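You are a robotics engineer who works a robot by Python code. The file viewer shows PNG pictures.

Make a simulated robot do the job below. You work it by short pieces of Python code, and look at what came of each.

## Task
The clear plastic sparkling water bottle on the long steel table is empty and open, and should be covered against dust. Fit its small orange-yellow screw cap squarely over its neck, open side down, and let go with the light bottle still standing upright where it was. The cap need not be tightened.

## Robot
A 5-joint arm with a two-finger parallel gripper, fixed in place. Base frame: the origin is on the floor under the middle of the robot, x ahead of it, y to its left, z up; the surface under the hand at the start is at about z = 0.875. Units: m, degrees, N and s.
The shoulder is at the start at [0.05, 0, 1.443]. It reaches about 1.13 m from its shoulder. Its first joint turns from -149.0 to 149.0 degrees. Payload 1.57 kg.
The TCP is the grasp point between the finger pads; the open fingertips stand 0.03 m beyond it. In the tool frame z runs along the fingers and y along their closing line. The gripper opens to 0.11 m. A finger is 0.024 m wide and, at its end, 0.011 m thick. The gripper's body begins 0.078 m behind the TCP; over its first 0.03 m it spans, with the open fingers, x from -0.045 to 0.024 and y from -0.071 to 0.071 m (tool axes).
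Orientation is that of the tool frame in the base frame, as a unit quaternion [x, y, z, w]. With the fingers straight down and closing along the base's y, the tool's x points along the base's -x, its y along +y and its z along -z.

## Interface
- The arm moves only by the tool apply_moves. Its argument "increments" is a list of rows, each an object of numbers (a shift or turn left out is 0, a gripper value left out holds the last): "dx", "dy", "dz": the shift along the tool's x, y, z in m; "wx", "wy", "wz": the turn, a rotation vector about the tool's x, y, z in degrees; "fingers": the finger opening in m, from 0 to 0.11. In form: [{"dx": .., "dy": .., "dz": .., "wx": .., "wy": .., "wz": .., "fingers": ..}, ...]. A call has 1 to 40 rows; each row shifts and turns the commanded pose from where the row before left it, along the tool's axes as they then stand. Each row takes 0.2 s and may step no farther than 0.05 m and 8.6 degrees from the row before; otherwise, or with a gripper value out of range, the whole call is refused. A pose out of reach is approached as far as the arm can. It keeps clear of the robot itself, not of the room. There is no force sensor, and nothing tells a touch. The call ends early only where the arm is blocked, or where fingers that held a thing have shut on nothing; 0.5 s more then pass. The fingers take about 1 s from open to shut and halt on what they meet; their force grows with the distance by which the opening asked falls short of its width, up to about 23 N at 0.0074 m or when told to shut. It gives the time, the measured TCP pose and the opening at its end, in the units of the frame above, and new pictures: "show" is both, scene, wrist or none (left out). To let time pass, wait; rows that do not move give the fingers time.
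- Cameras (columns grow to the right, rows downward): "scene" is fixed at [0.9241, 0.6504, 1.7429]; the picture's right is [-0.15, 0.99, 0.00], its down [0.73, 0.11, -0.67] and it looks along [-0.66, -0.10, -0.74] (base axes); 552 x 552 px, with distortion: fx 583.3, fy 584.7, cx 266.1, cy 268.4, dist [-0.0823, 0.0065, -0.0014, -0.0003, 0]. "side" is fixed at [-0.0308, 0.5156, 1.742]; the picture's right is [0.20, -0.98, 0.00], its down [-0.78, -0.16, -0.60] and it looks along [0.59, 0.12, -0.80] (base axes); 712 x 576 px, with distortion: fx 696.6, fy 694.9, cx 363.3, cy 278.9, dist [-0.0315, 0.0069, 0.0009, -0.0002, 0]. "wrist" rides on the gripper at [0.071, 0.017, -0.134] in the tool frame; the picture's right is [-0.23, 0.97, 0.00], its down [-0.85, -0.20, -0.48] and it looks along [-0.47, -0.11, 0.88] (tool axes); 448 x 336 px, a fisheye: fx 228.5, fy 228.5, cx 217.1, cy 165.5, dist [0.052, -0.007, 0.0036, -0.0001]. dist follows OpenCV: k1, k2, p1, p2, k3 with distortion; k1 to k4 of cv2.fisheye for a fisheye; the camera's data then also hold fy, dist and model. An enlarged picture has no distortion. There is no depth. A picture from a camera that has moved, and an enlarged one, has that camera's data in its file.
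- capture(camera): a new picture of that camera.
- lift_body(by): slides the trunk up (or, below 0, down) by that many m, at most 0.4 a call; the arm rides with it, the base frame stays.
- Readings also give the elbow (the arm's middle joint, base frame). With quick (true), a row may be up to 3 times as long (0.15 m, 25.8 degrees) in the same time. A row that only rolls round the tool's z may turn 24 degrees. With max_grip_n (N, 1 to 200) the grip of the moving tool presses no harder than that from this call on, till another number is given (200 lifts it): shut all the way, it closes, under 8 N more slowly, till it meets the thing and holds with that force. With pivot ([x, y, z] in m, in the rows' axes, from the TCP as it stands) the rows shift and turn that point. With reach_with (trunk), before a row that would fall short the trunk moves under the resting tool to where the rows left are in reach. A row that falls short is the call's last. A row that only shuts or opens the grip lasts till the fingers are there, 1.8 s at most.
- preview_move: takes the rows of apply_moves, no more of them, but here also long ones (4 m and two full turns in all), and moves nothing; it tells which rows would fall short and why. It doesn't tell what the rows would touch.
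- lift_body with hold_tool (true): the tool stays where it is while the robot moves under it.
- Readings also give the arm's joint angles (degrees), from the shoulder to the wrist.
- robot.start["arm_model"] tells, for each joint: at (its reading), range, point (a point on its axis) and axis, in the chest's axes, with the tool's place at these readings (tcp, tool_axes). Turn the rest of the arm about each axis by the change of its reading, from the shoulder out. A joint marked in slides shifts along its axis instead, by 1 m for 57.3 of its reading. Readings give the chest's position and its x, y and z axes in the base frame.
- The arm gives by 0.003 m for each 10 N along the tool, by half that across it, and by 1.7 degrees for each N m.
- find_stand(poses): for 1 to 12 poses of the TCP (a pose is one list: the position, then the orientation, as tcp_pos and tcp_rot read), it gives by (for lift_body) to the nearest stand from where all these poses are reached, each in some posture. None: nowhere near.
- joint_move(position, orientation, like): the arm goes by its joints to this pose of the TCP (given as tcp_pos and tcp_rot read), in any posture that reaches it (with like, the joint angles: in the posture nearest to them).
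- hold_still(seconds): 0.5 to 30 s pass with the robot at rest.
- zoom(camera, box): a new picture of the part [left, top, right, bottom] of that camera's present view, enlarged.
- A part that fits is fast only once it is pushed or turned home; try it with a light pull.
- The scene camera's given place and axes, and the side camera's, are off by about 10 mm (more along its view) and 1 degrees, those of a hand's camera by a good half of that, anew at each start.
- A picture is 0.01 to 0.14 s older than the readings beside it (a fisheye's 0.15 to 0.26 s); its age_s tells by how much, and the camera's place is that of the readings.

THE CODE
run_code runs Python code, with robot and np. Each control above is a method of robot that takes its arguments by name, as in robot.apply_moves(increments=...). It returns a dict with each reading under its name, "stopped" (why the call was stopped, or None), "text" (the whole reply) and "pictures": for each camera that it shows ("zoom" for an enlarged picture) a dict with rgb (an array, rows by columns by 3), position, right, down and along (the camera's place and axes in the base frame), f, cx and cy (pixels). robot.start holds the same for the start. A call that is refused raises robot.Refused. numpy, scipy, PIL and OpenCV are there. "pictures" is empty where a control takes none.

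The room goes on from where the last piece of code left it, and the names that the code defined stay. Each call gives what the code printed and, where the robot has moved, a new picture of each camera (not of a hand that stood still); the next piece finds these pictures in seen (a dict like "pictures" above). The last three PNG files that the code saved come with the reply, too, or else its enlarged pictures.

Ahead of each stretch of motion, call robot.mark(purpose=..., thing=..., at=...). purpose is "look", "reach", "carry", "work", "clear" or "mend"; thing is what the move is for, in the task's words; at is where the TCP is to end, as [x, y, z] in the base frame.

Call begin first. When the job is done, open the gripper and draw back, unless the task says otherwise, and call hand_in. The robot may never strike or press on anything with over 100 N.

Request:
begin()

```text
The code runs in /workdir/runs/start0.
time_s: 0.0
tcp_pos: [0.708, 0.4097, 1.2046]
tcp_rot: [0.0, 1.0, 0.0, 0.0]
finger_gap: 0.11
joint angles: [-31.9, 0.0, 0.0, 14.5, 0.0, -90.0, 32.0]
elbow: [0.6223, 0.3562, 1.4434]
trunk travel left (down, up): [-0.938, 0.032]
chest position: [0.0002, -0.0001, 1.4433]
chest axes: [[1.0, -0.0004, 0.0001], [0.0004, 1.0, 0.0], [-0.0001, 0.0, 1.0]]
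at 0 s; pictures: scene, wrist, side
```

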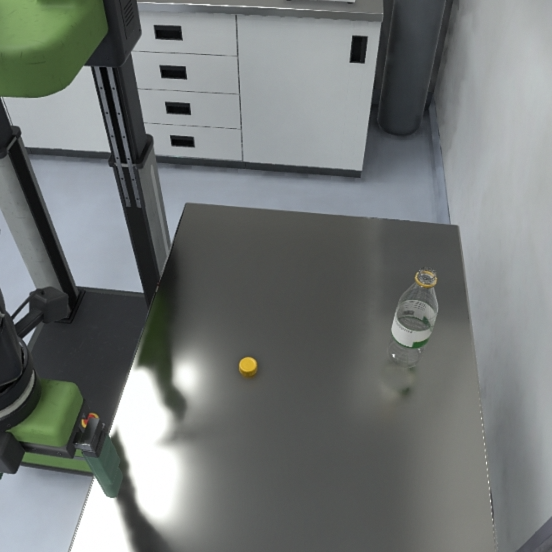

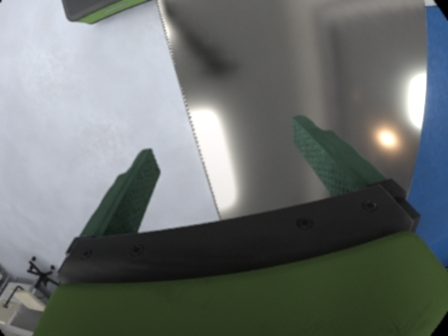

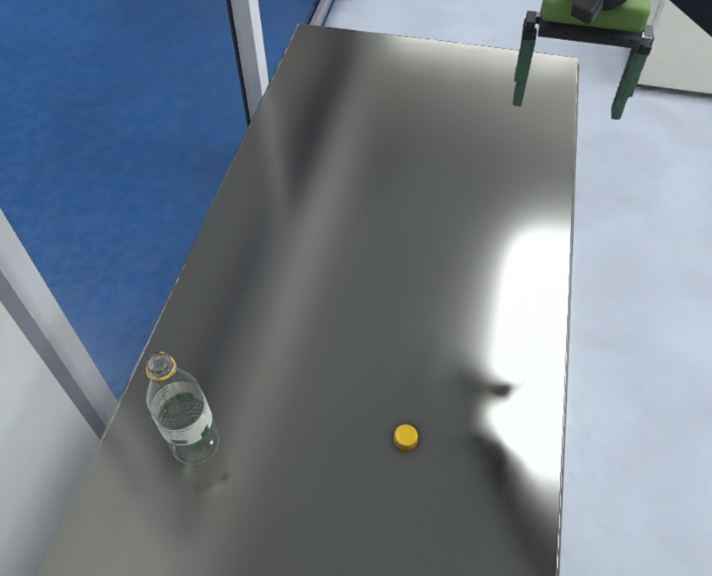

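```python
import json
from PIL import Image
print({k:v for k,v in robot.start.items() if k!='pictures'})
for k,p in robot.start['pictures'].items():
    print(k,{a:b for a,b in p.items() if a!='rgb'})
Z={}
def zm(name,cam,box):
    r=robot.zoom(camera=cam,box=box)
    p=r['pictures']['zoom']; Z[name]=p
    Image.fromarray(p['rgb']).save(name+'.png')
    print(name,p['rgb'].shape,{a:b for a,b in p.items() if a!='rgb'})
    return p
zm('cap_scene','scene',[218,337,278,397])
zm('cap_side','side',[376,407,436,467])
```

```text
{'stopped': None, 'text': 'time_s: 0.0\ntcp_pos: [0.708, 0.4097, 1.2046]\ntcp_rot: [0.0, 1.0, 0.0, 0.0]\nfinger_gap: 0.11\njoint angles: [-31.9, 0.0, 0.0, 14.5, 0.0, -90.0, 32.0]\nelbow: [0.6223, 0.3562, 1.4434]\ntrunk travel left (down, up): [-0.938, 0.032]\nchest position: [0.0002, -0.0001, 1.4433]\nchest axes: [[1.0, -0.0004, 0.0001], [0.0004, 1.0, 0.0], [-0.0001, 0.0, 1.0]]', 'time_s': 0.0, 'tcp_pos': [0.708, 0.4097, 1.2046], 'tcp_rot': [0.0, 1.0, 0.0, 0.0], 'finger_gap': 0.11, 'joint angles': [-31.9, 0.0, 0.0, 14.5, 0.0, -90.0, 32.0], 'elbow': [0.6223, 0.3562, 1.4434], 'trunk travel left (down, up)': [-0.938, 0.032], 'chest position': [0.0002, -0.0001, 1.4433], 'chest axes': [[1.0, -0.0004, 0.0001], [0.0004, 1.0, 0.0], [-0.0001, 0.0, 1.0]], 'arm_model': {'at': [-31.94, 0.0, 0.0, 14.53, 0.0, -90.0, 31.96], 'range': [[-147.0, 147.0], [0.0, 0.0], [0.0, 0.0], [0.0, 22.0], [-164.0, 164.0], [-115.0, 115.0], [-172.0, 172.0]], 'point': [[0.0501, -0.0001, -0.1099], [0.0501, -0.0001, 0.0001], [0.3896, 0.2115, 0.0001], [0.6218, 0.3563, 0.0001], [0.6218, 0.3563, 0.0001], [0.7066, 0.4092, 0.0001], [0.7066, 0.4092, -0.0649]], 'axis': [[-0.0001, 0.0, -1.0], [0.0, 0.0, 0.0], [0.0, 0.0, 0.0], [0.8486, 0.529, 0.0], [0.8486, 0.529, 0.0], [0.529, -0.8486, 0.0], [-0.0001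, 0.0, -1.0]], 'slides': [False, False, False, True, False, False, False], 'tcp': [0.7066, 0.4092, -0.2379], 'tool_axes': [[-1.0, 0.0004, 0.0001], [0.0004, 1.0, 0.0], [-0.0001, 0.0, -1.0]]}}
scene {'position': array([0.9241, 0.6504, 1.7429]), 'right': array([-0.1484,  0.9889,  0.    ]), 'down': array([ 0.735 ,  0.1103, -0.6691]), 'along': array([-0.6617, -0.0993, -0.7432]), 'f': 583.3, 'cx': 266.1, 'cy': 268.4, 'fy': 584.7, 'dist': array([-0.0823,  0.0065, -0.0014, -0.0003,  0.    ]), 'model': 'radial', 'age_s': 0.031}
wrist {'position': array([0.6352, 0.4261, 1.3392]), 'right': array([ 0.2294,  0.9734, -0.0014]), 'down': array([ 0.8535, -0.2005,  0.481 ]), 'along': array([ 0.4679, -0.1115, -0.8767]), 'f': 228.5, 'cx': 217.1, 'cy': 165.5, 'fy': 228.5, 'dist': array([ 0.052 , -0.007 ,  0.0036, -0.0001]), 'model': 'fisheye', 'age_s': 0.236}
side {'position': array([-0.0308,  0.5156,  1.742 ]), 'right': array([ 0.2038, -0.979 ,  0.    ]), 'down': array([-0.7823, -0.1628, -0.6012]), 'along': array([ 0.5886,  0.1225, -0.7991]), 'f': 696.6, 'cx': 363.3, 'cy': 278.9, 'fy': 694.9, 'dist': array([-0.0315,  0.0069,  0.0009, -0.0002,  0.    ]), 'model': 'radial', 'age_s': 0.035}
cap_scene (552, 552, 3) {'position': array([0.9241, 0.6504, 1.7429]), 'right': array([-0.1484,  0.9889,  0.    ]), 'down': array([ 0.735 ,  0.1103, -0.6691]), 'along': array([-0.6617, -0.0993, -0.7432]), 'f': 5325.0, 'cx': 442.0, 'cy': -625.9, 'age_s': 0.031}
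cap_side (577, 712, 3) {'position': array([-0.0308,  0.5156,  1.742 ]), 'right': array([ 0.2038, -0.979 ,  0.    ]), 'down': array([-0.7823, -0.1628, -0.6012]), 'along': array([ 0.5886,  0.1225, -0.7991]), 'f': 6654.5, 'cx': -52.9, 'cy': -1227.3, 'age_s': 0.035}
at 0 s; pictures: cap_scene.png, cap_side.png
```

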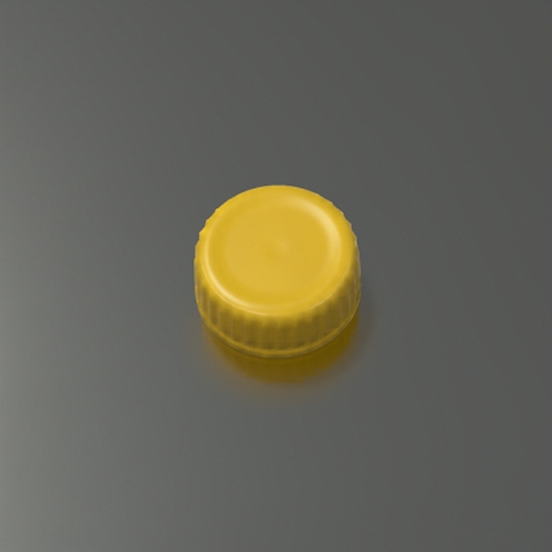

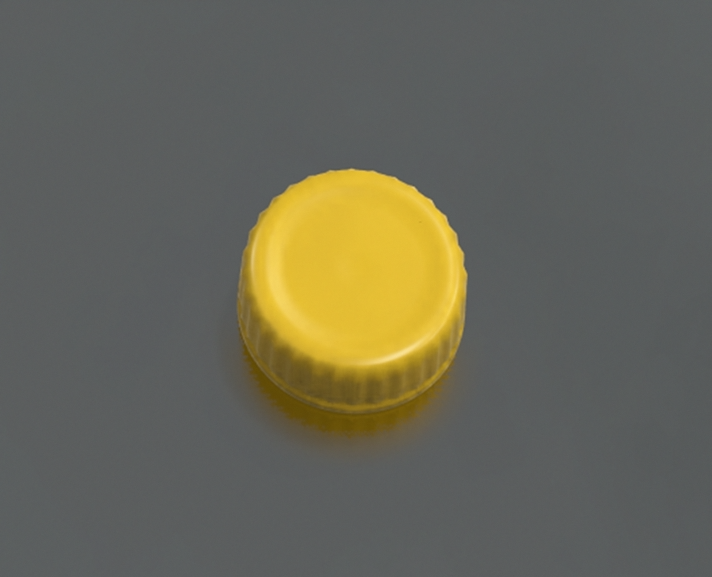

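```python
zm('neck_scene','scene',[396,250,456,310])
zm('neck_side','side',[131,337,191,397])
zm('bot_scene','scene',[355,255,475,375])
```

```text
neck_scene (552, 552, 3) {'position': array([0.9241, 0.6504, 1.7429]), 'right': array([-0.1484,  0.9889,  0.    ]), 'down': array([ 0.735 ,  0.1103, -0.6691]), 'along': array([-0.6617, -0.0993, -0.7432]), 'f': 5248.7, 'cx': -1173.7, 'cy': 169.9, 'age_s': 0.031}
neck_side (577, 712, 3) {'position': array([-0.0308,  0.5156,  1.742 ]), 'right': array([ 0.2038, -0.979 ,  0.    ]), 'down': array([-0.7823, -0.1628, -0.6012]), 'along': array([ 0.5886,  0.1225, -0.7991]), 'f': 6654.5, 'cx': 2294.2, 'cy': -557.3, 'age_s': 0.035}
bot_scene (552, 552, 3) {'position': array([0.9241, 0.6504, 1.7429]), 'right': array([-0.1484,  0.9889,  0.    ]), 'down': array([ 0.735 ,  0.1103, -0.6691]), 'along': array([-0.6617, -0.0993, -0.7432]), 'f': 2620.6, 'cx': -400.5, 'cy': 63.4, 'age_s': 0.031}
at 0 s; pictures: neck_scene.png, neck_side.png, bot_scene.png
```

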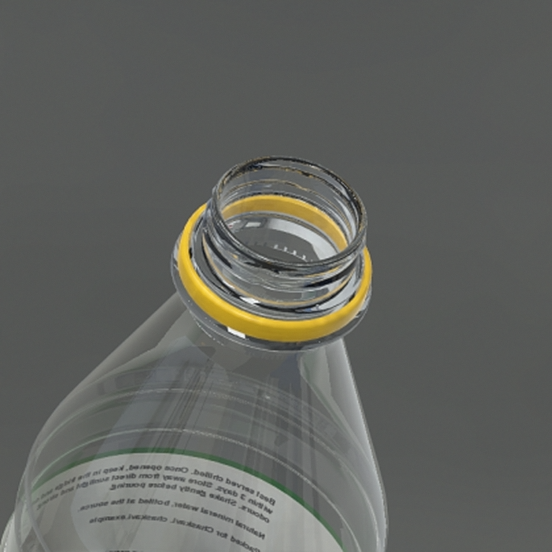

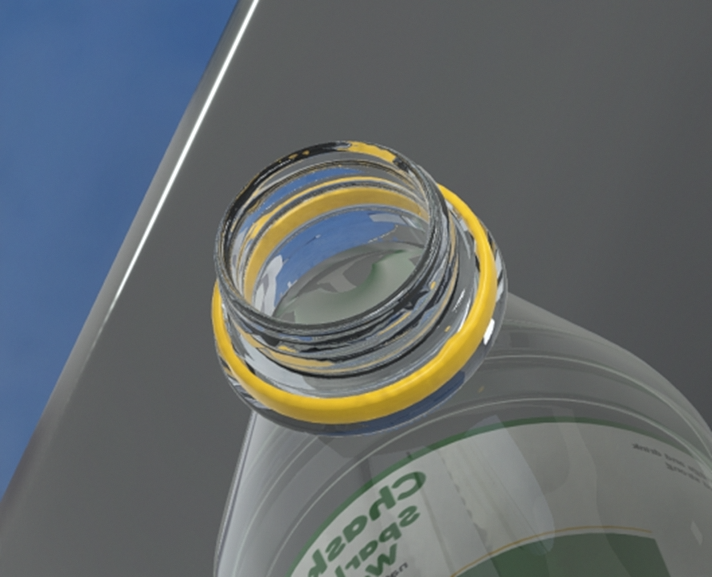

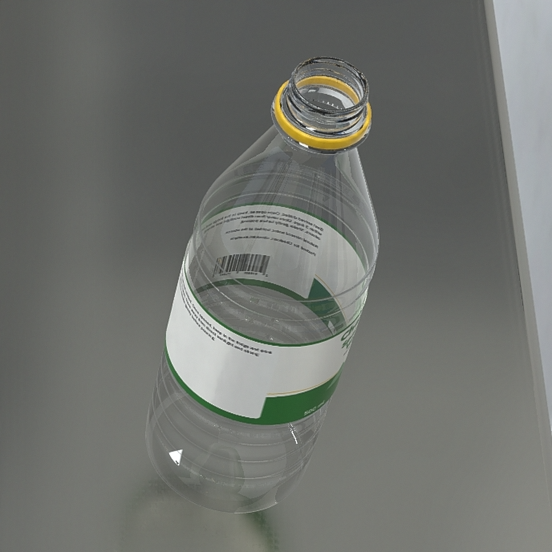

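```python
zm('bot_side','side',[115,340,255,480])
zm('fing_side','side',[490,0,670,140])
zm('fing_scene','scene',[0,370,160,530])
```

```text
bot_side (577, 712, 3) {'position': array([-0.0308,  0.5156,  1.742 ]), 'right': array([ 0.2038, -0.979 ,  0.    ]), 'down': array([-0.7823, -0.1628, -0.6012]), 'along': array([ 0.5886,  0.1225, -0.7991]), 'f': 2844.6, 'cx': 1086.9, 'cy': -250.3, 'age_s': 0.035}
fing_side (577, 712, 3) {'position': array([-0.0308,  0.5156,  1.742 ]), 'right': array([ 0.2038, -0.979 ,  0.    ]), 'down': array([-0.7823, -0.1628, -0.6012]), 'along': array([ 0.5886,  0.1225, -0.7991]), 'f': 2706.7, 'cx': -493.7, 'cy': 1109.8, 'age_s': 0.035}
fing_scene (552, 552, 3) {'position': array([0.9241, 0.6504, 1.7429]), 'right': array([-0.1484,  0.9889,  0.    ]), 'down': array([ 0.735 ,  0.1103, -0.6691]), 'along': array([-0.6617, -0.0993, -0.7432]), 'f': 1902.2, 'cx': 899.9, 'cy': -332.3, 'age_s': 0.031}
at 0 s; pictures: bot_side.png, fing_side.png, fing_scene.png
```

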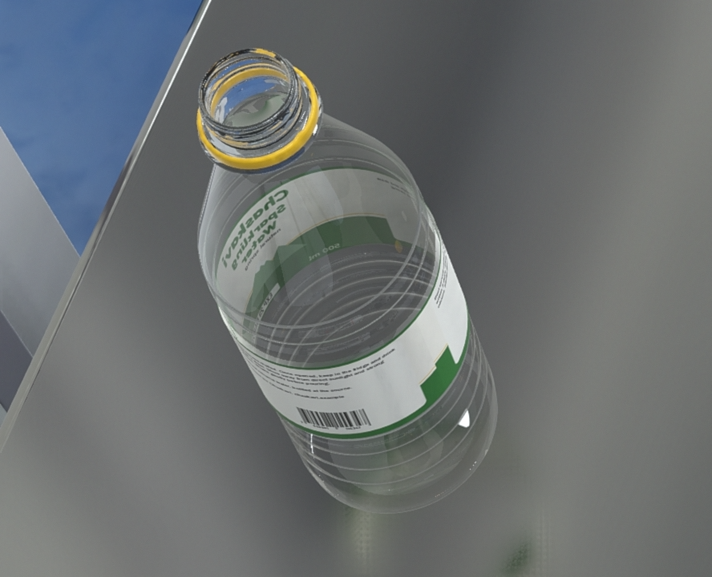

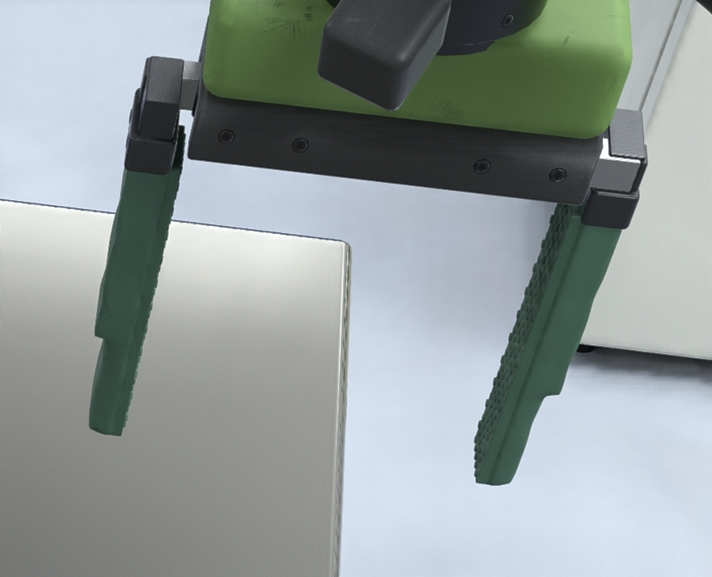

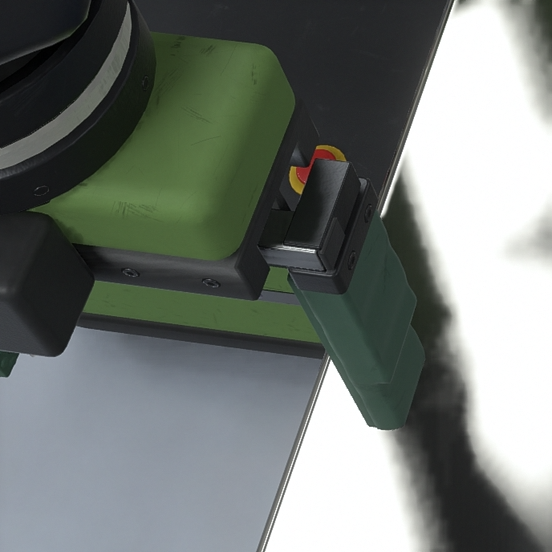

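```python
import cv2
from scipy.spatial.transform import Rotation as Rot
def camR(p): 
    R=np.array([p['right'],p['down'],p['along']],float)
    u,s,vt=np.linalg.svd(R); return u@vt
def Kof(p): return np.array([[p['f'],0,p['cx']],[0,p.get('fy',p['f']),p['cy']],[0,0,1.]])
def ray(p,uv):
    uv=np.array(uv,float).reshape(-1,1,2); K=Kof(p)
    if p.get('model')=='fisheye': n=cv2.fisheye.undistortPoints(uv,K,np.array(p['dist'],float))
    elif 'dist' in p: n=cv2.undistortPoints(uv,K,np.array(p['dist'],float))
    else: n=cv2.undistortPoints(uv,K,None)
    n=n.reshape(-1,2); d=np.c_[n,np.ones(len(n))]@camR(p)
    d/=np.linalg.norm(d,axis=1,keepdims=True)
    return d.squeeze()
def proj(p,X):
    X=np.array(X,float).reshape(-1,3); c=(X-np.array(p['position']))@camR(p).T; K=Kof(p)
    if p.get('model')=='fisheye': uv,_=cv2.fisheye.projectPoints(c.reshape(-1,1,3),np.zeros(3),np.zeros(3),K,np.array(p['dist'],float))
    else: uv,_=cv2.projectPoints(c.reshape(-1,1,3),np.zeros(3),np.zeros(3),K,np.array(p['dist'],float) if 'dist' in p else None)
    return uv.reshape(-1,2).squeeze()
def tri(obs):
    A=np.zeros((3,3));b=np.zeros(3)
    for p,uv in obs:
        d=ray(p,uv);M=np.eye(3)-np.outer(d,d);A+=M;b+=M@p['position']
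    X=np.linalg.solve(A,b)
    return X,[np.linalg.norm(np.cross(X-p['position'],ray(p,uv))) for p,uv in obs]
def onz(p,uv,z):
    d=ray(p,uv);return p['position']+d*(z-p['position'][2])/d[2]
print('cap top',tri([(Z['cap_scene'],(275,250)),(Z['cap_side'],(355,268))]))
for z in (0.888,):
    print(onz(Z['cap_scene'],(275,250),z),onz(Z['cap_side'],(355,268),z))
print('neck top',tri([(Z['neck_scene'],(290,212)),(Z['neck_side'],(330,237))]))
print('finger tip L', tri([(Z['fing_scene'],(392,405)),(Z['fing_side'],(106,425))]))
for s in (1,-1):
    pts=[[0.708+dx,0.4097+s*dy,1.2046-0.03] for dx in (-.012,.012) for dy in (.055,.066)]
    print(s,proj(Z['fing_side'],pts),proj(Z['fing_scene'],pts),proj(robot.start['pictures']['wrist'],pts))
```

```text
cap top (array([0.37027062, 0.53731304, 0.86200566]), [np.float64(0.0027323490925438457), np.float64(0.002732349092543841)])
[0.38693427 0.53801505 0.888     ] [0.35799144 0.53929032 0.888     ]
neck top (array([0.30168362, 0.81171701, 1.07625084]), [np.float64(0.003322123273746792), np.float64(0.0033221232737470166)])
finger tip L (array([0.72597697, 0.46478464, 1.15421671]), [np.float64(0.0025400029487296), np.float64(0.0025400029487297315)])
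1 [[118.62066811 431.7758849 ]
 [ 84.41556388 427.28620558]
 [123.78041052 385.38856337]
 [ 90.11014606 381.04031736]] [[418.36351378 285.28464919]
 [452.50770905 290.33409725]
 [393.31844172 360.58373962]
 [428.35843583 365.91580006]] [[284.74710919 119.71883544]
 [298.28531271 117.10944171]
 [287.80424844 147.54915331]
 [300.6160849  144.92693445]]
-1 [[466.55766061 477.44525371]
 [501.9510214  482.09090072]
 [466.18349695 429.60719001]
 [501.00439433 434.10403108]] [[ 83.72877905 235.79686076]
 [ 50.93124906 230.94656563]
 [ 50.0933747  308.35494083]
 [ 16.47235816 303.2388072 ]] [[149.0049674  149.53953592]
 [137.13165067 152.46663846]
 [158.90818569 174.28092972]
 [147.44026827 176.69002259]]
at 0 s; pictures: none, as the robot has not moved
```

```python
def zq(name,cam,box,save=True):
    r=robot.zoom(camera=cam,box=[int(round(b)) for b in box])
    p=r['pictures']['zoom']; Z[name]=p
    if save: Image.fromarray(p['rgb']).save(name+'.png')
    return p
zq('s0_side_body','side',[520,0,660,70])
zq('s0_side_tipL','side',[495,75,545,115])
zq('s0_side_tipR','side',[595,88,645,128])
```

```text
at 0 s; pictures: s0_side_body.png, s0_side_tipL.png, s0_side_tipR.png
```

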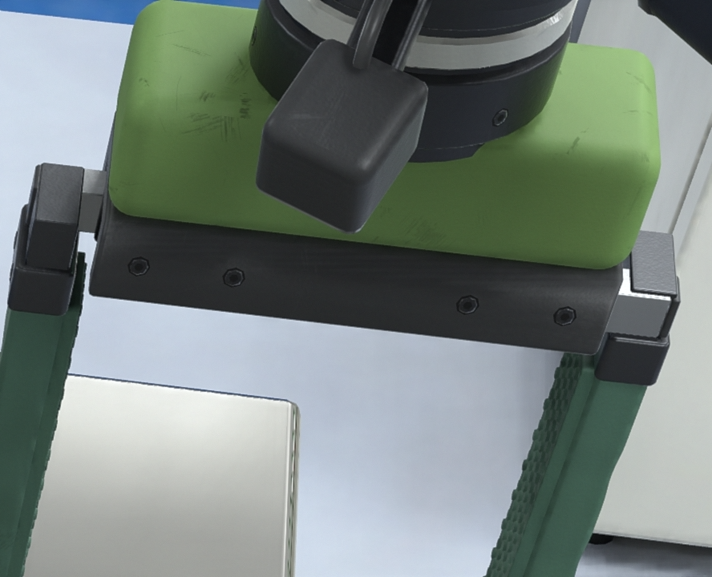

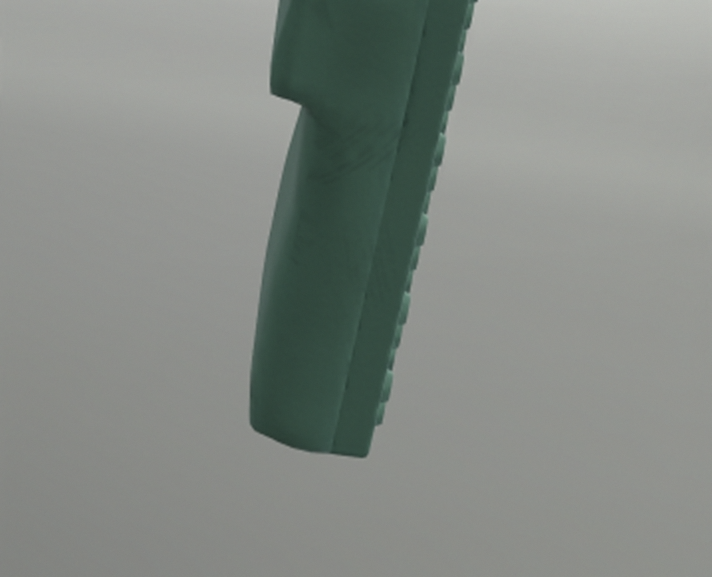

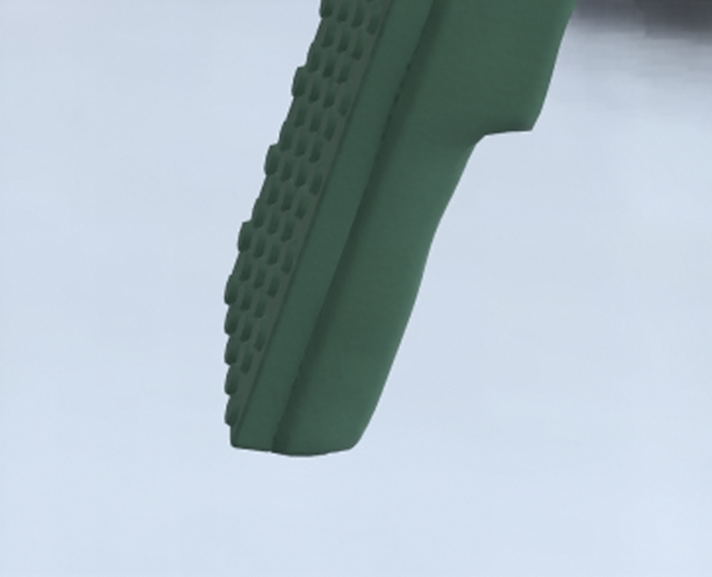

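```python
zq('s0_scene_body','scene',[20,400,130,510])
zq('s0_wrist','wrist',[60,70,400,325])
zq('s0_scene_tip','scene',[85,455,135,505])
r=robot.preview_move(increments=[{'dx':0.338,'dy':0.128},{'dz':0.03},{'dz':0.03},{'dz':0.03},{'dz':0.15}])
print(r['text'])
print(robot.find_stand(poses=[[0.37,0.537,0.908,0,1,0,0]])['text'])
print(robot.find_stand(poses=[[0.37,0.537,0.908,0,1,0,0],[0.37,0.537,0.96,0,1,0,0]])['text'])
print(robot.find_stand(poses=[[0.30,0.81,1.11,0,1,0,0],[0.30,0.81,1.15,0,1,0,0]])['text'])
```

```text
would fall short: row 2, 3, 4, 5 (row 2: the arm can't take that pose from this posture; short by 0.031 m and 0.0 degrees; no clear posture reaches the last pose from here; with reach_with the robot looks for a place from which the rows are in reach)
by: None
by: None
by: None
at 0 s; pictures: scene, wrist, side, s0_scene_body.png, s0_wrist.png, s0_scene_tip.png
```

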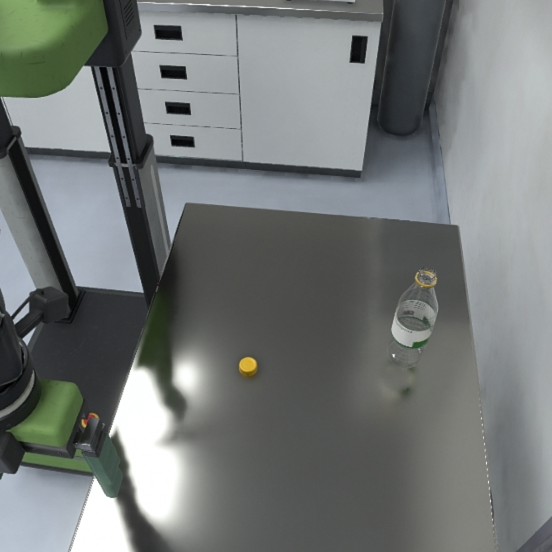

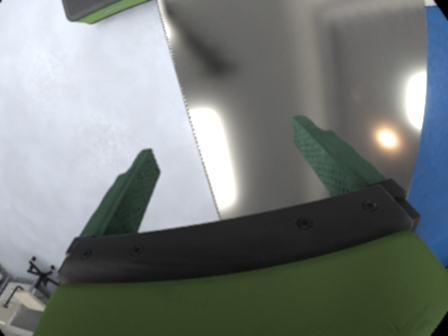

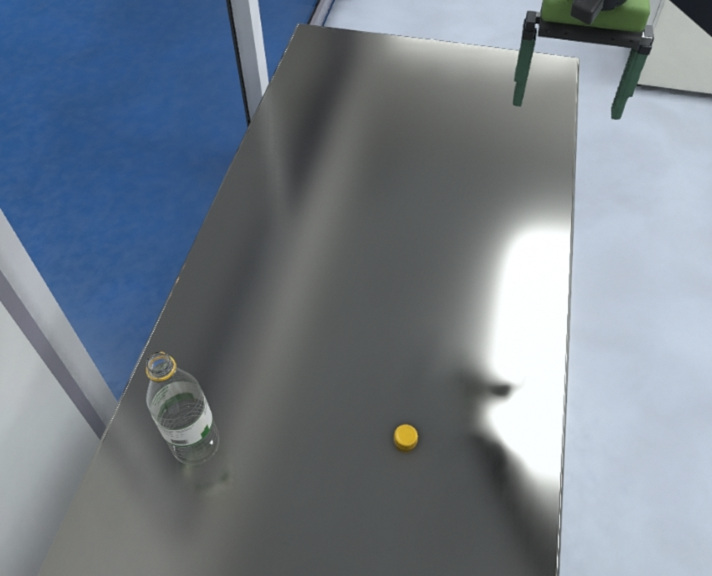

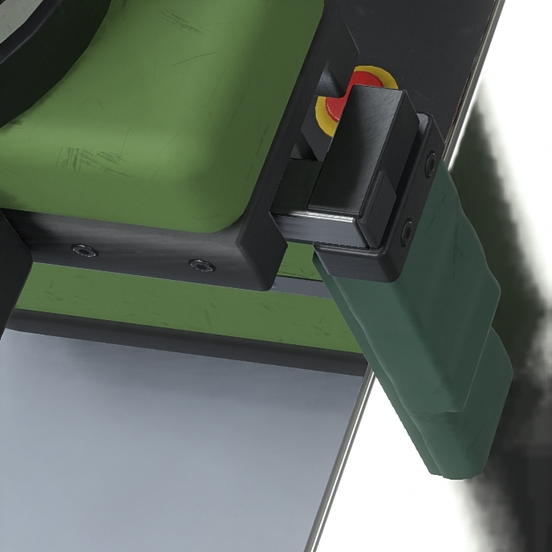

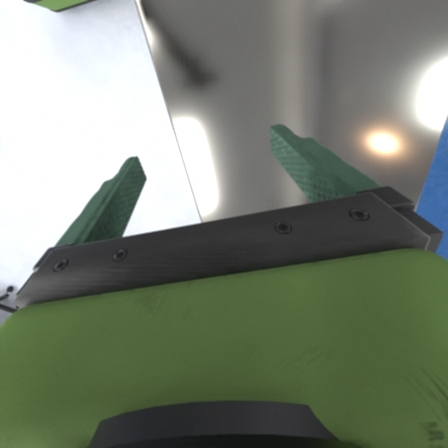

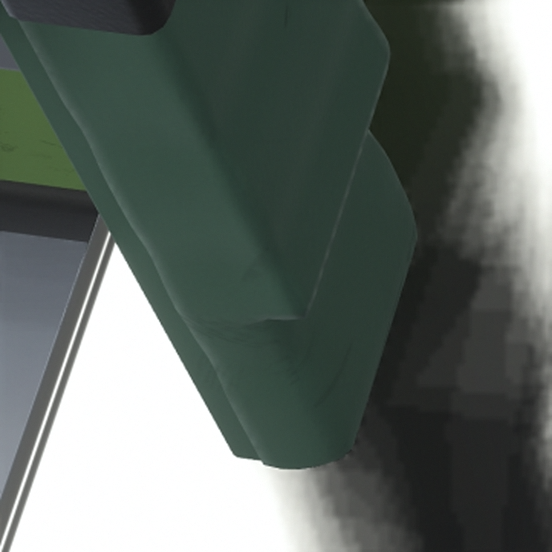

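```python
for z in (1.2046,1.1546,1.1046,1.0046,0.9546,0.9046,1.19,1.17):
    print(z,robot.find_stand(poses=[[0.37,0.537,z,0,1,0,0]])['text'],robot.find_stand(poses=[[0.30,0.81,z,0,1,0,0]])['text'])
for rows in ([{'dx':0.338,'dy':0.128}],[{'dx':0.408,'dy':0.40}],[{'dz':0.002}],[{'dz':0.005}],[{'dz':0.01}],[{'dz':0.02}],[{'dz':0.05}],[{'dz':0.1}]):
    print(rows,robot.preview_move(increments=rows)['text'])
print([m for m in dir(robot) if not m.startswith('_')])
```

```text
1.2046 by: 0.0 by: 0.0
1.1546 by: None by: None
1.1046 by: -0.1 by: -0.1
1.0046 by: -0.2 by: -0.2
0.9546 by: None by: None
0.9046 by: -0.3 by: -0.3
1.19 by: None by: None
1.17 by: None by: None
[{'dx': 0.338, 'dy': 0.128}] every row is in reach
[{'dx': 0.408, 'dy': 0.4}] every row is in reach
[{'dz': 0.002}] every row is in reach
[{'dz': 0.005}] would fall short: row 1 (row 1: the arm can't take that pose from this posture; short by 0.005 m and 0.0 degrees; no clear posture reaches the last pose from here; with reach_with the robot looks for a place from which the rows are in reach)
[{'dz': 0.01}] would fall short: row 1 (row 1: the arm can't take that pose from this posture; short by 0.01 m and 0.0 degrees; no clear posture reaches the last pose from here; with reach_with the robot looks for a place from which the rows are in reach)
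[{'dz': 0.02}] would fall short: row 1 (row 1: the arm can't take that pose from this posture; short by 0.02 m and 0.0 degrees; no clear posture reaches the last pose from here; with reach_with the robot looks for a place from which the rows are in reach)
[{'dz': 0.05}] would fall short: row 1 (row 1: the arm can't take that pose from this posture; short by 0.049 m and 0.0 degrees; the last pose is in reach with the trunk moved by -0.05 m; with reach_with the robot looks for a place from which the rows are in reach)
[{'dz': 0.1}] would fall short: row 1 (row 1: the arm can't take that pose from this posture; short by 0.099 m and 0.0 degrees; the last pose is in reach with the trunk moved by -0.1 m; with reach_with the robot looks for a place from which the rows are in reach)
['Refused', 'start']
at 0 s; pictures: scene, wrist, side
```

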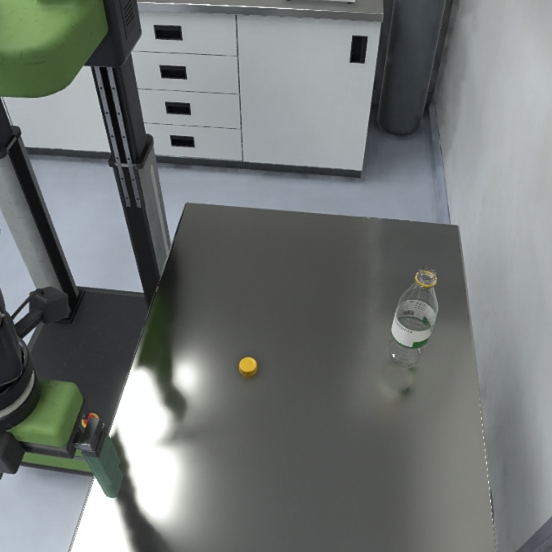

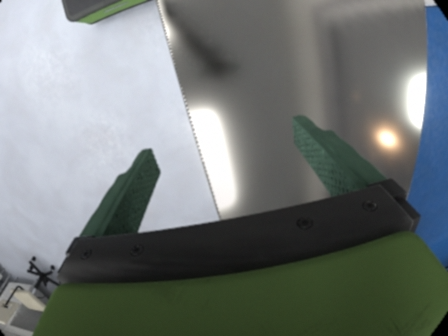

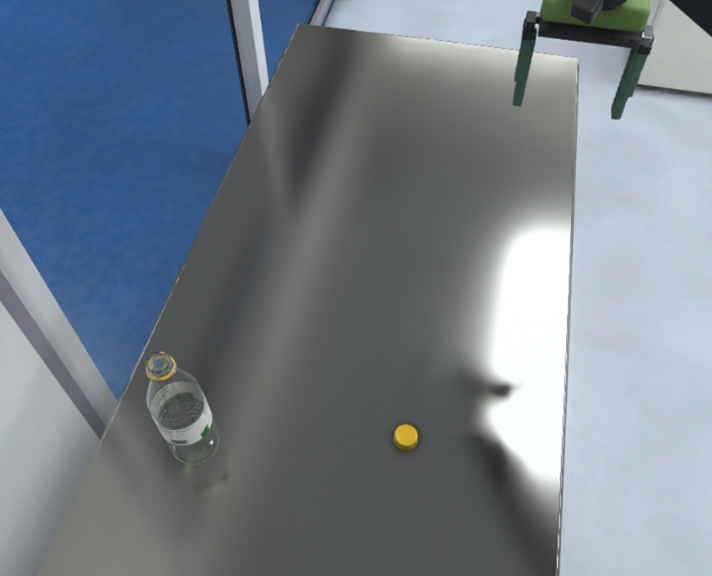

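```python
S={'s0':robot.start}
cur=robot.start
def rows_to(cur,xy,dyaw=0,f0=None,f1=None,n=None,vmax=0.04):
    R=Rot.from_quat(cur['tcp_rot']).as_matrix()
    yaw=np.arctan2(-R[0,1],R[1,1])
    d=np.array(xy[:2])-np.array(cur['tcp_pos'][:2])
    if n is None: n=max(2,int(np.ceil(np.linalg.norm(d)*1.5/vmax)))
    t=np.linspace(0,1,n+1); s=3*t**2-2*t**3
    rows=[]
    for i in range(n):
        y=yaw+np.radians(dyaw)*s[i]; ds=s[i+1]-s[i]
        ex=-np.array([np.cos(y),np.sin(y)]); ey=np.array([-np.sin(y),np.cos(y)])
        row={'dx':float(d@ex*ds),'dy':float(d@ey*ds),'wz':float(-dyaw*ds)}
        if f1 is not None: row['fingers']=float(f0+(f1-f0)*t[i+1])
        rows.append(row)
    return rows
rows=rows_to(cur,[0.370,0.539],f0=0.11,f1=0.06)
print(robot.preview_move(increments=rows)['text'])
robot.mark(purpose='reach',thing='orange-yellow screw cap',at=[0.370,0.539,0.908])
cur=robot.apply_moves(increments=rows); print(cur['text'],cur['stopped']); S['s1']=cur
```

```text
every row is in reach
time_s: 3.3
tcp_pos: [0.3675, 0.5388, 1.2058]
tcp_rot: [0.001, 1.0, 0.0, 0.001]
finger_gap: 0.0599
joint angles: [-59.6, 0.0, 0.0, 6.0, -0.1, -89.9, 59.7]
elbow: [0.3157, 0.4528, 1.4441]
joints allow a turn about the tool's z of: [110.0, -230.0]
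trunk travel left (down, up): [-0.938, 0.032]
chest position: [0.0001, -0.0, 1.4433]
chest axes: [[1.0, -0.0004, 0.0002], [0.0004, 1.0, -0.0001], [-0.0002, 0.0001, 1.0]] None
at 3 s; pictures: scene, wrist, side
```

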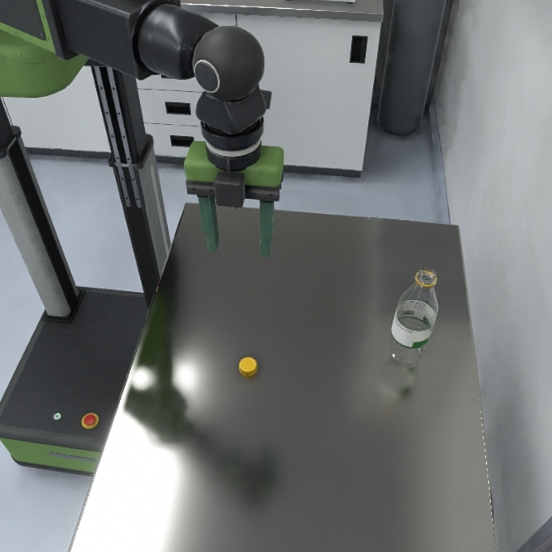

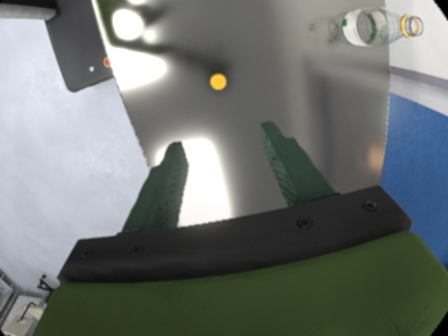

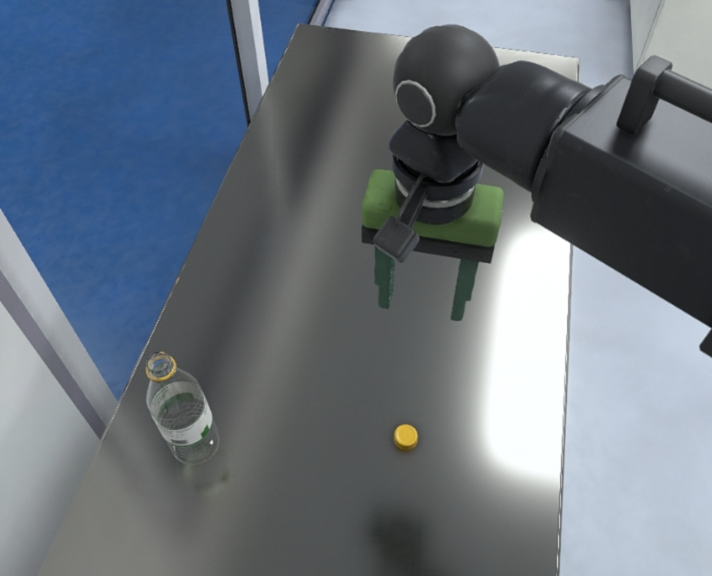

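```python
zq('s1_side','side',[355,215,505,335])
zq('s1_scene','scene',[180,160,290,270])
zq('s1_wrist_cap','wrist',[190,54,246,110])
zq('s1_wrist_neck','wrist',[384,0,440,56],save=False)
zq('s1_wrist_tips','wrist',[155,90,295,195],save=False)
zq('s1_side_tips','side',[370,275,475,335],save=False)
zq('s1_scene_tips','scene',[198,205,278,285],save=False)
```

```text
at 3 s; pictures: s1_side.png, s1_scene.png, s1_wrist_cap.png
```

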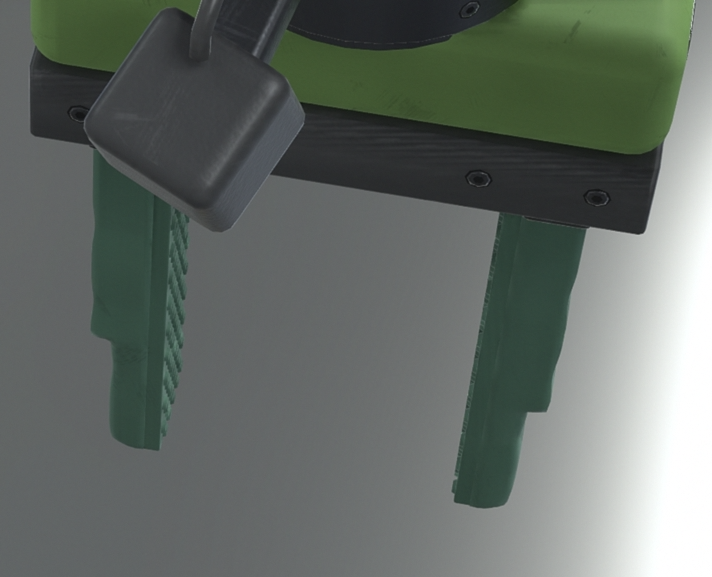

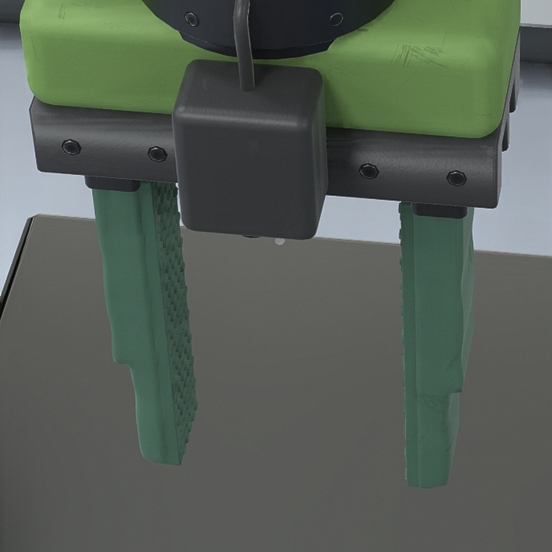

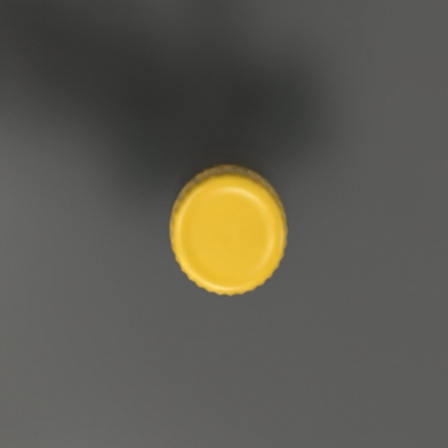

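```python
def show(name,scale=1,pts=None,box=None,out=None,gamma=1.0):
    im=Z[name]['rgb'].copy()
    if gamma!=1: im=(255*(im/255.)**gamma).astype(np.uint8)
    x0=y0=0
    if box: x0,y0=box[:2]; im=im[box[1]:box[3],box[0]:box[2]]
    im=cv2.resize(im,None,fx=scale,fy=scale,interpolation=cv2.INTER_CUBIC)
    if pts is not None:
        for q in np.array(pts).reshape(-1,2):
            c=((q[0]-x0+.5)*scale-.5,(q[1]-y0+.5)*scale-.5)
            cv2.circle(im,(int(round(c[0]*16)),int(round(c[1]*16))),20,(255,0,0),-1,cv2.LINE_AA,4)
    Image.fromarray(im).save((out or name)+'.png')
show('s1_wrist_neck',2);show('s1_wrist_tips',2);show('s1_scene_tips',2,gamma=.7)
for n in ('s1_wrist_neck','s1_wrist_tips','s1_wrist_cap','s0_wrist'): print({a:b for a,b in Z[n].items() if a!='rgb'},Z[n]['rgb'].shape)
```

```text
{'position': array([0.296 , 0.5566, 1.3397]), 'right': array([0.2306, 0.9731, 0.0018]), 'down': array([ 0.853 , -0.2031,  0.4808]), 'along': array([ 0.4682, -0.1094, -0.8769]), 'f': 293.3, 'cx': -181.2, 'cy': 628.8, 'age_s': 0.235} (448, 448, 3)
{'position': array([0.296 , 0.5566, 1.3397]), 'right': array([0.2306, 0.9731, 0.0018]), 'down': array([ 0.853 , -0.2031,  0.4808]), 'along': array([ 0.4682, -0.1094, -0.8769]), 'f': 688.2, 'cx': 197.0, 'cy': 299.1, 'age_s': 0.235} (448, 448, 3)
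{'position': array([0.296 , 0.5566, 1.3397]), 'right': array([0.2306, 0.9731, 0.0018]), 'down': array([ 0.853 , -0.2031,  0.4808]), 'along': array([ 0.4682, -0.1094, -0.8769]), 'f': 1605.7, 'cx': 217.2, 'cy': 844.8, 'age_s': 0.235} (448, 448, 3)
{'position': array([0.6352, 0.4261, 1.3392]), 'right': array([ 0.2294,  0.9734, -0.0014]), 'down': array([ 0.8535, -0.2005,  0.481 ]), 'along': array([ 0.4679, -0.1115, -0.8767]), 'f': 207.0, 'cx': 198.5, 'cy': 172.0, 'age_s': 0.236} (448, 448, 3)
at 3 s; pictures: s1_wrist_neck.png, s1_wrist_tips.png, s1_scene_tips.png
```

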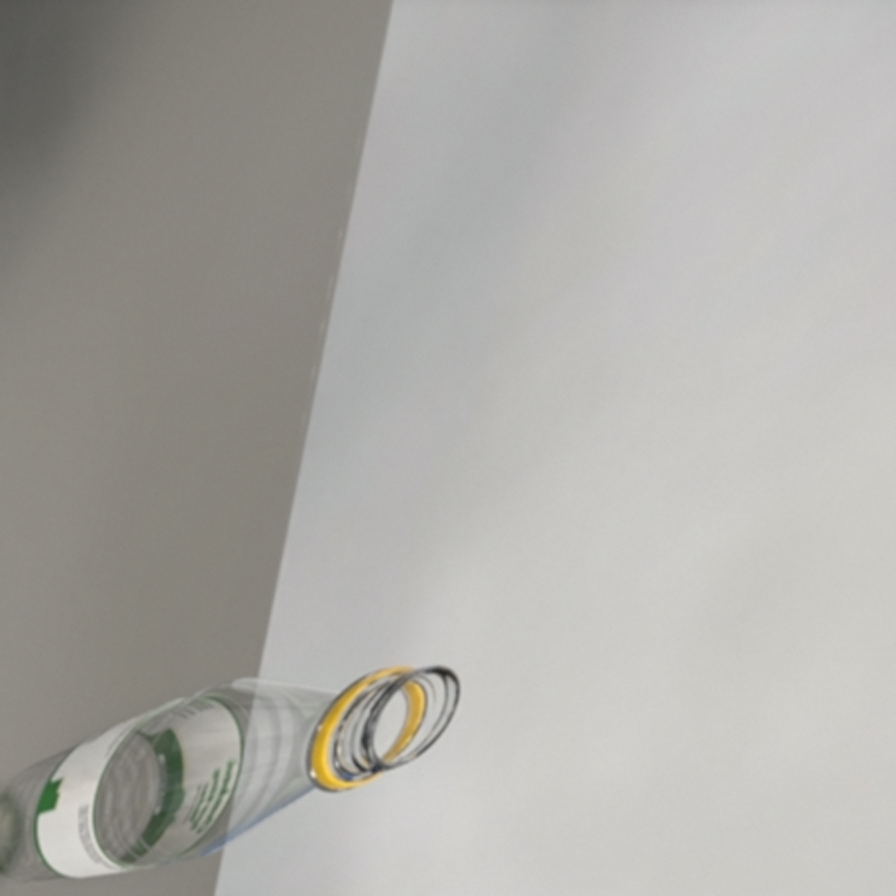

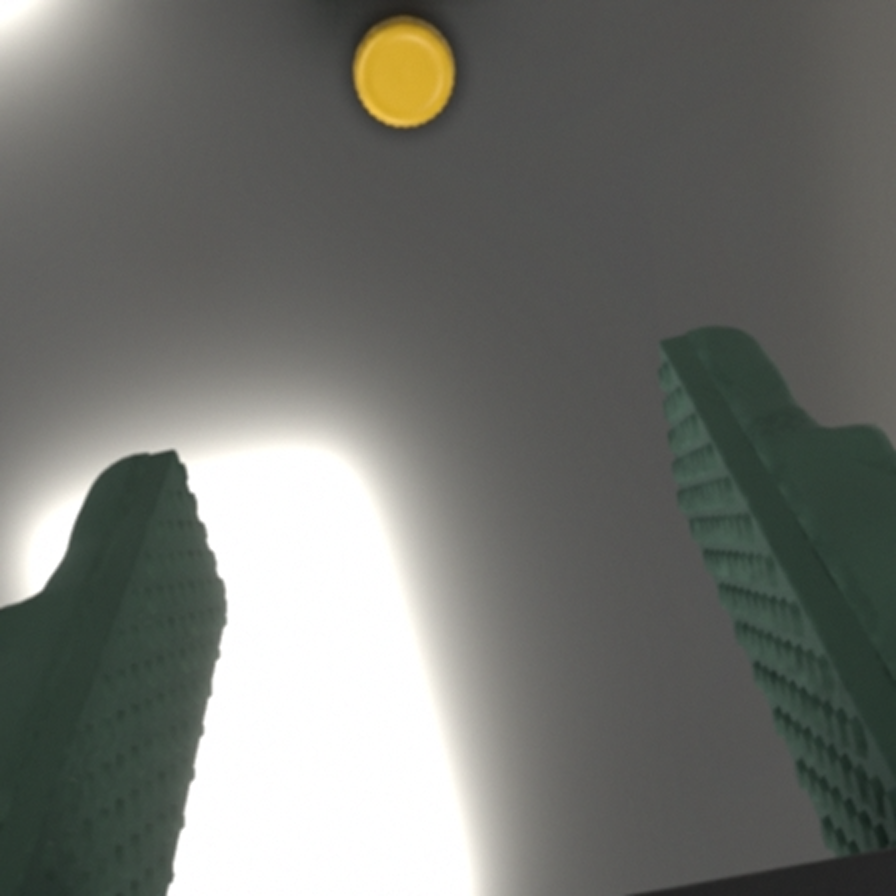

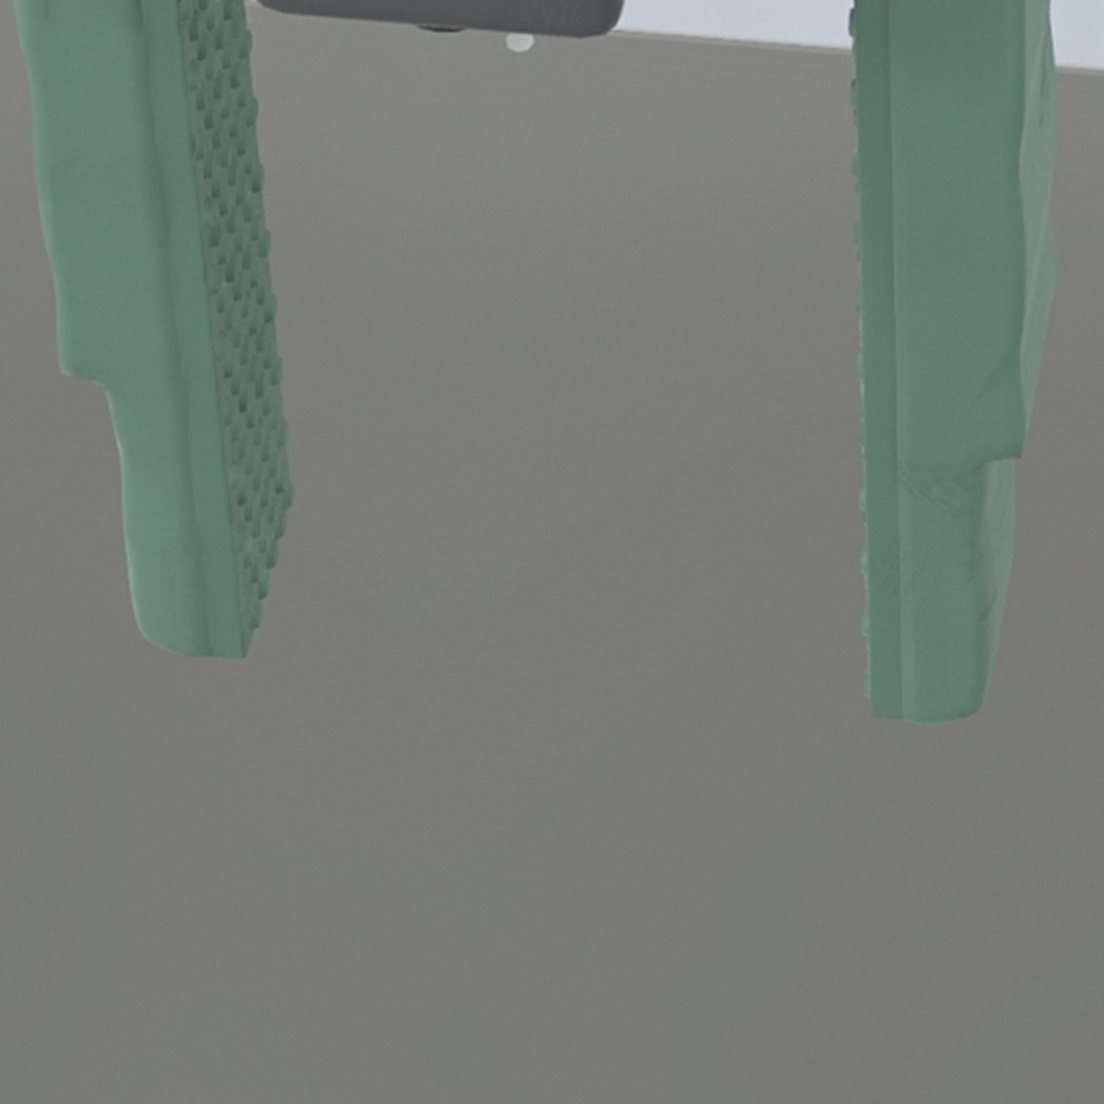

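```python
robot.mark(purpose='reach',thing='orange-yellow screw cap',at=[0.370,0.539,0.908])
cur=robot.lift_body(by=-0.255); print(cur['text'],cur['stopped']); S['s2']=cur
```

```text
time_s: 6.6
tcp_pos: [0.3687, 0.5399, 0.9494]
tcp_rot: [0.001, 1.0, 0.001, 0.001]
finger_gap: 0.0599
joint angles: [-59.5, 0.0, 0.0, 6.0, 0.0, -89.9, 59.6]
elbow: [0.3164, 0.4521, 1.1888]
trunk travel left (down, up): [-0.683, 0.287]
chest position: [0.0003, -0.0003, 1.1875]
chest axes: [[1.0, -0.0003, 0.0002], [0.0003, 1.0, -0.0001], [-0.0002, 0.0001, 1.0]] None
at 7 s; pictures: scene, wrist, side
```

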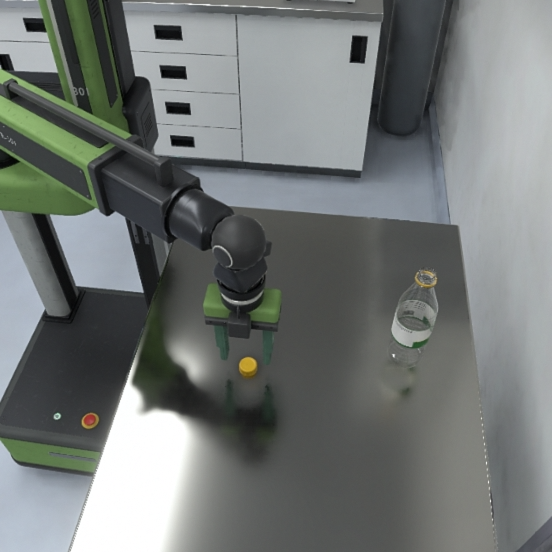

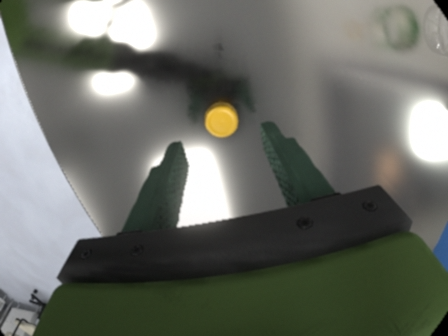

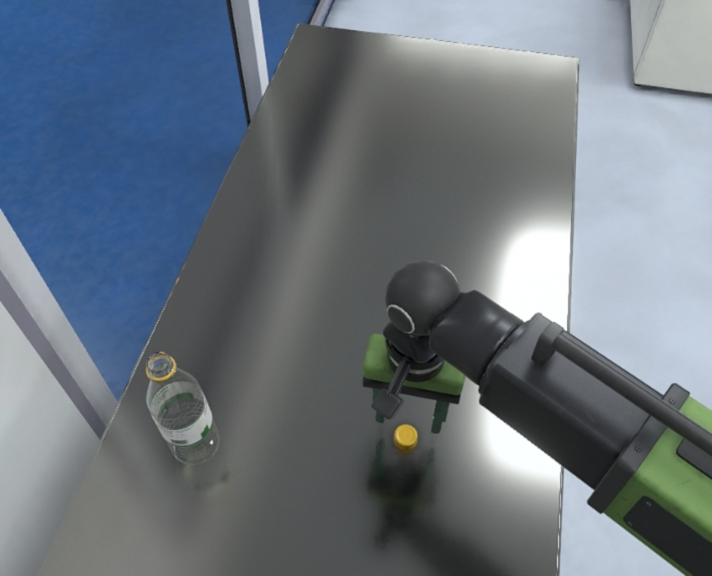

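```python
zq('s2_side','side',[358,370,468,458]);zq('s2_scene','scene',[200,304,284,388]);zq('s2_wrist','wrist',[165,80,280,170])
show('s2_side',2,gamma=.7);show('s2_scene',2,gamma=.7);show('s2_wrist',2)
```

```text
at 7 s; pictures: s2_side.png, s2_scene.png, s2_wrist.png
```

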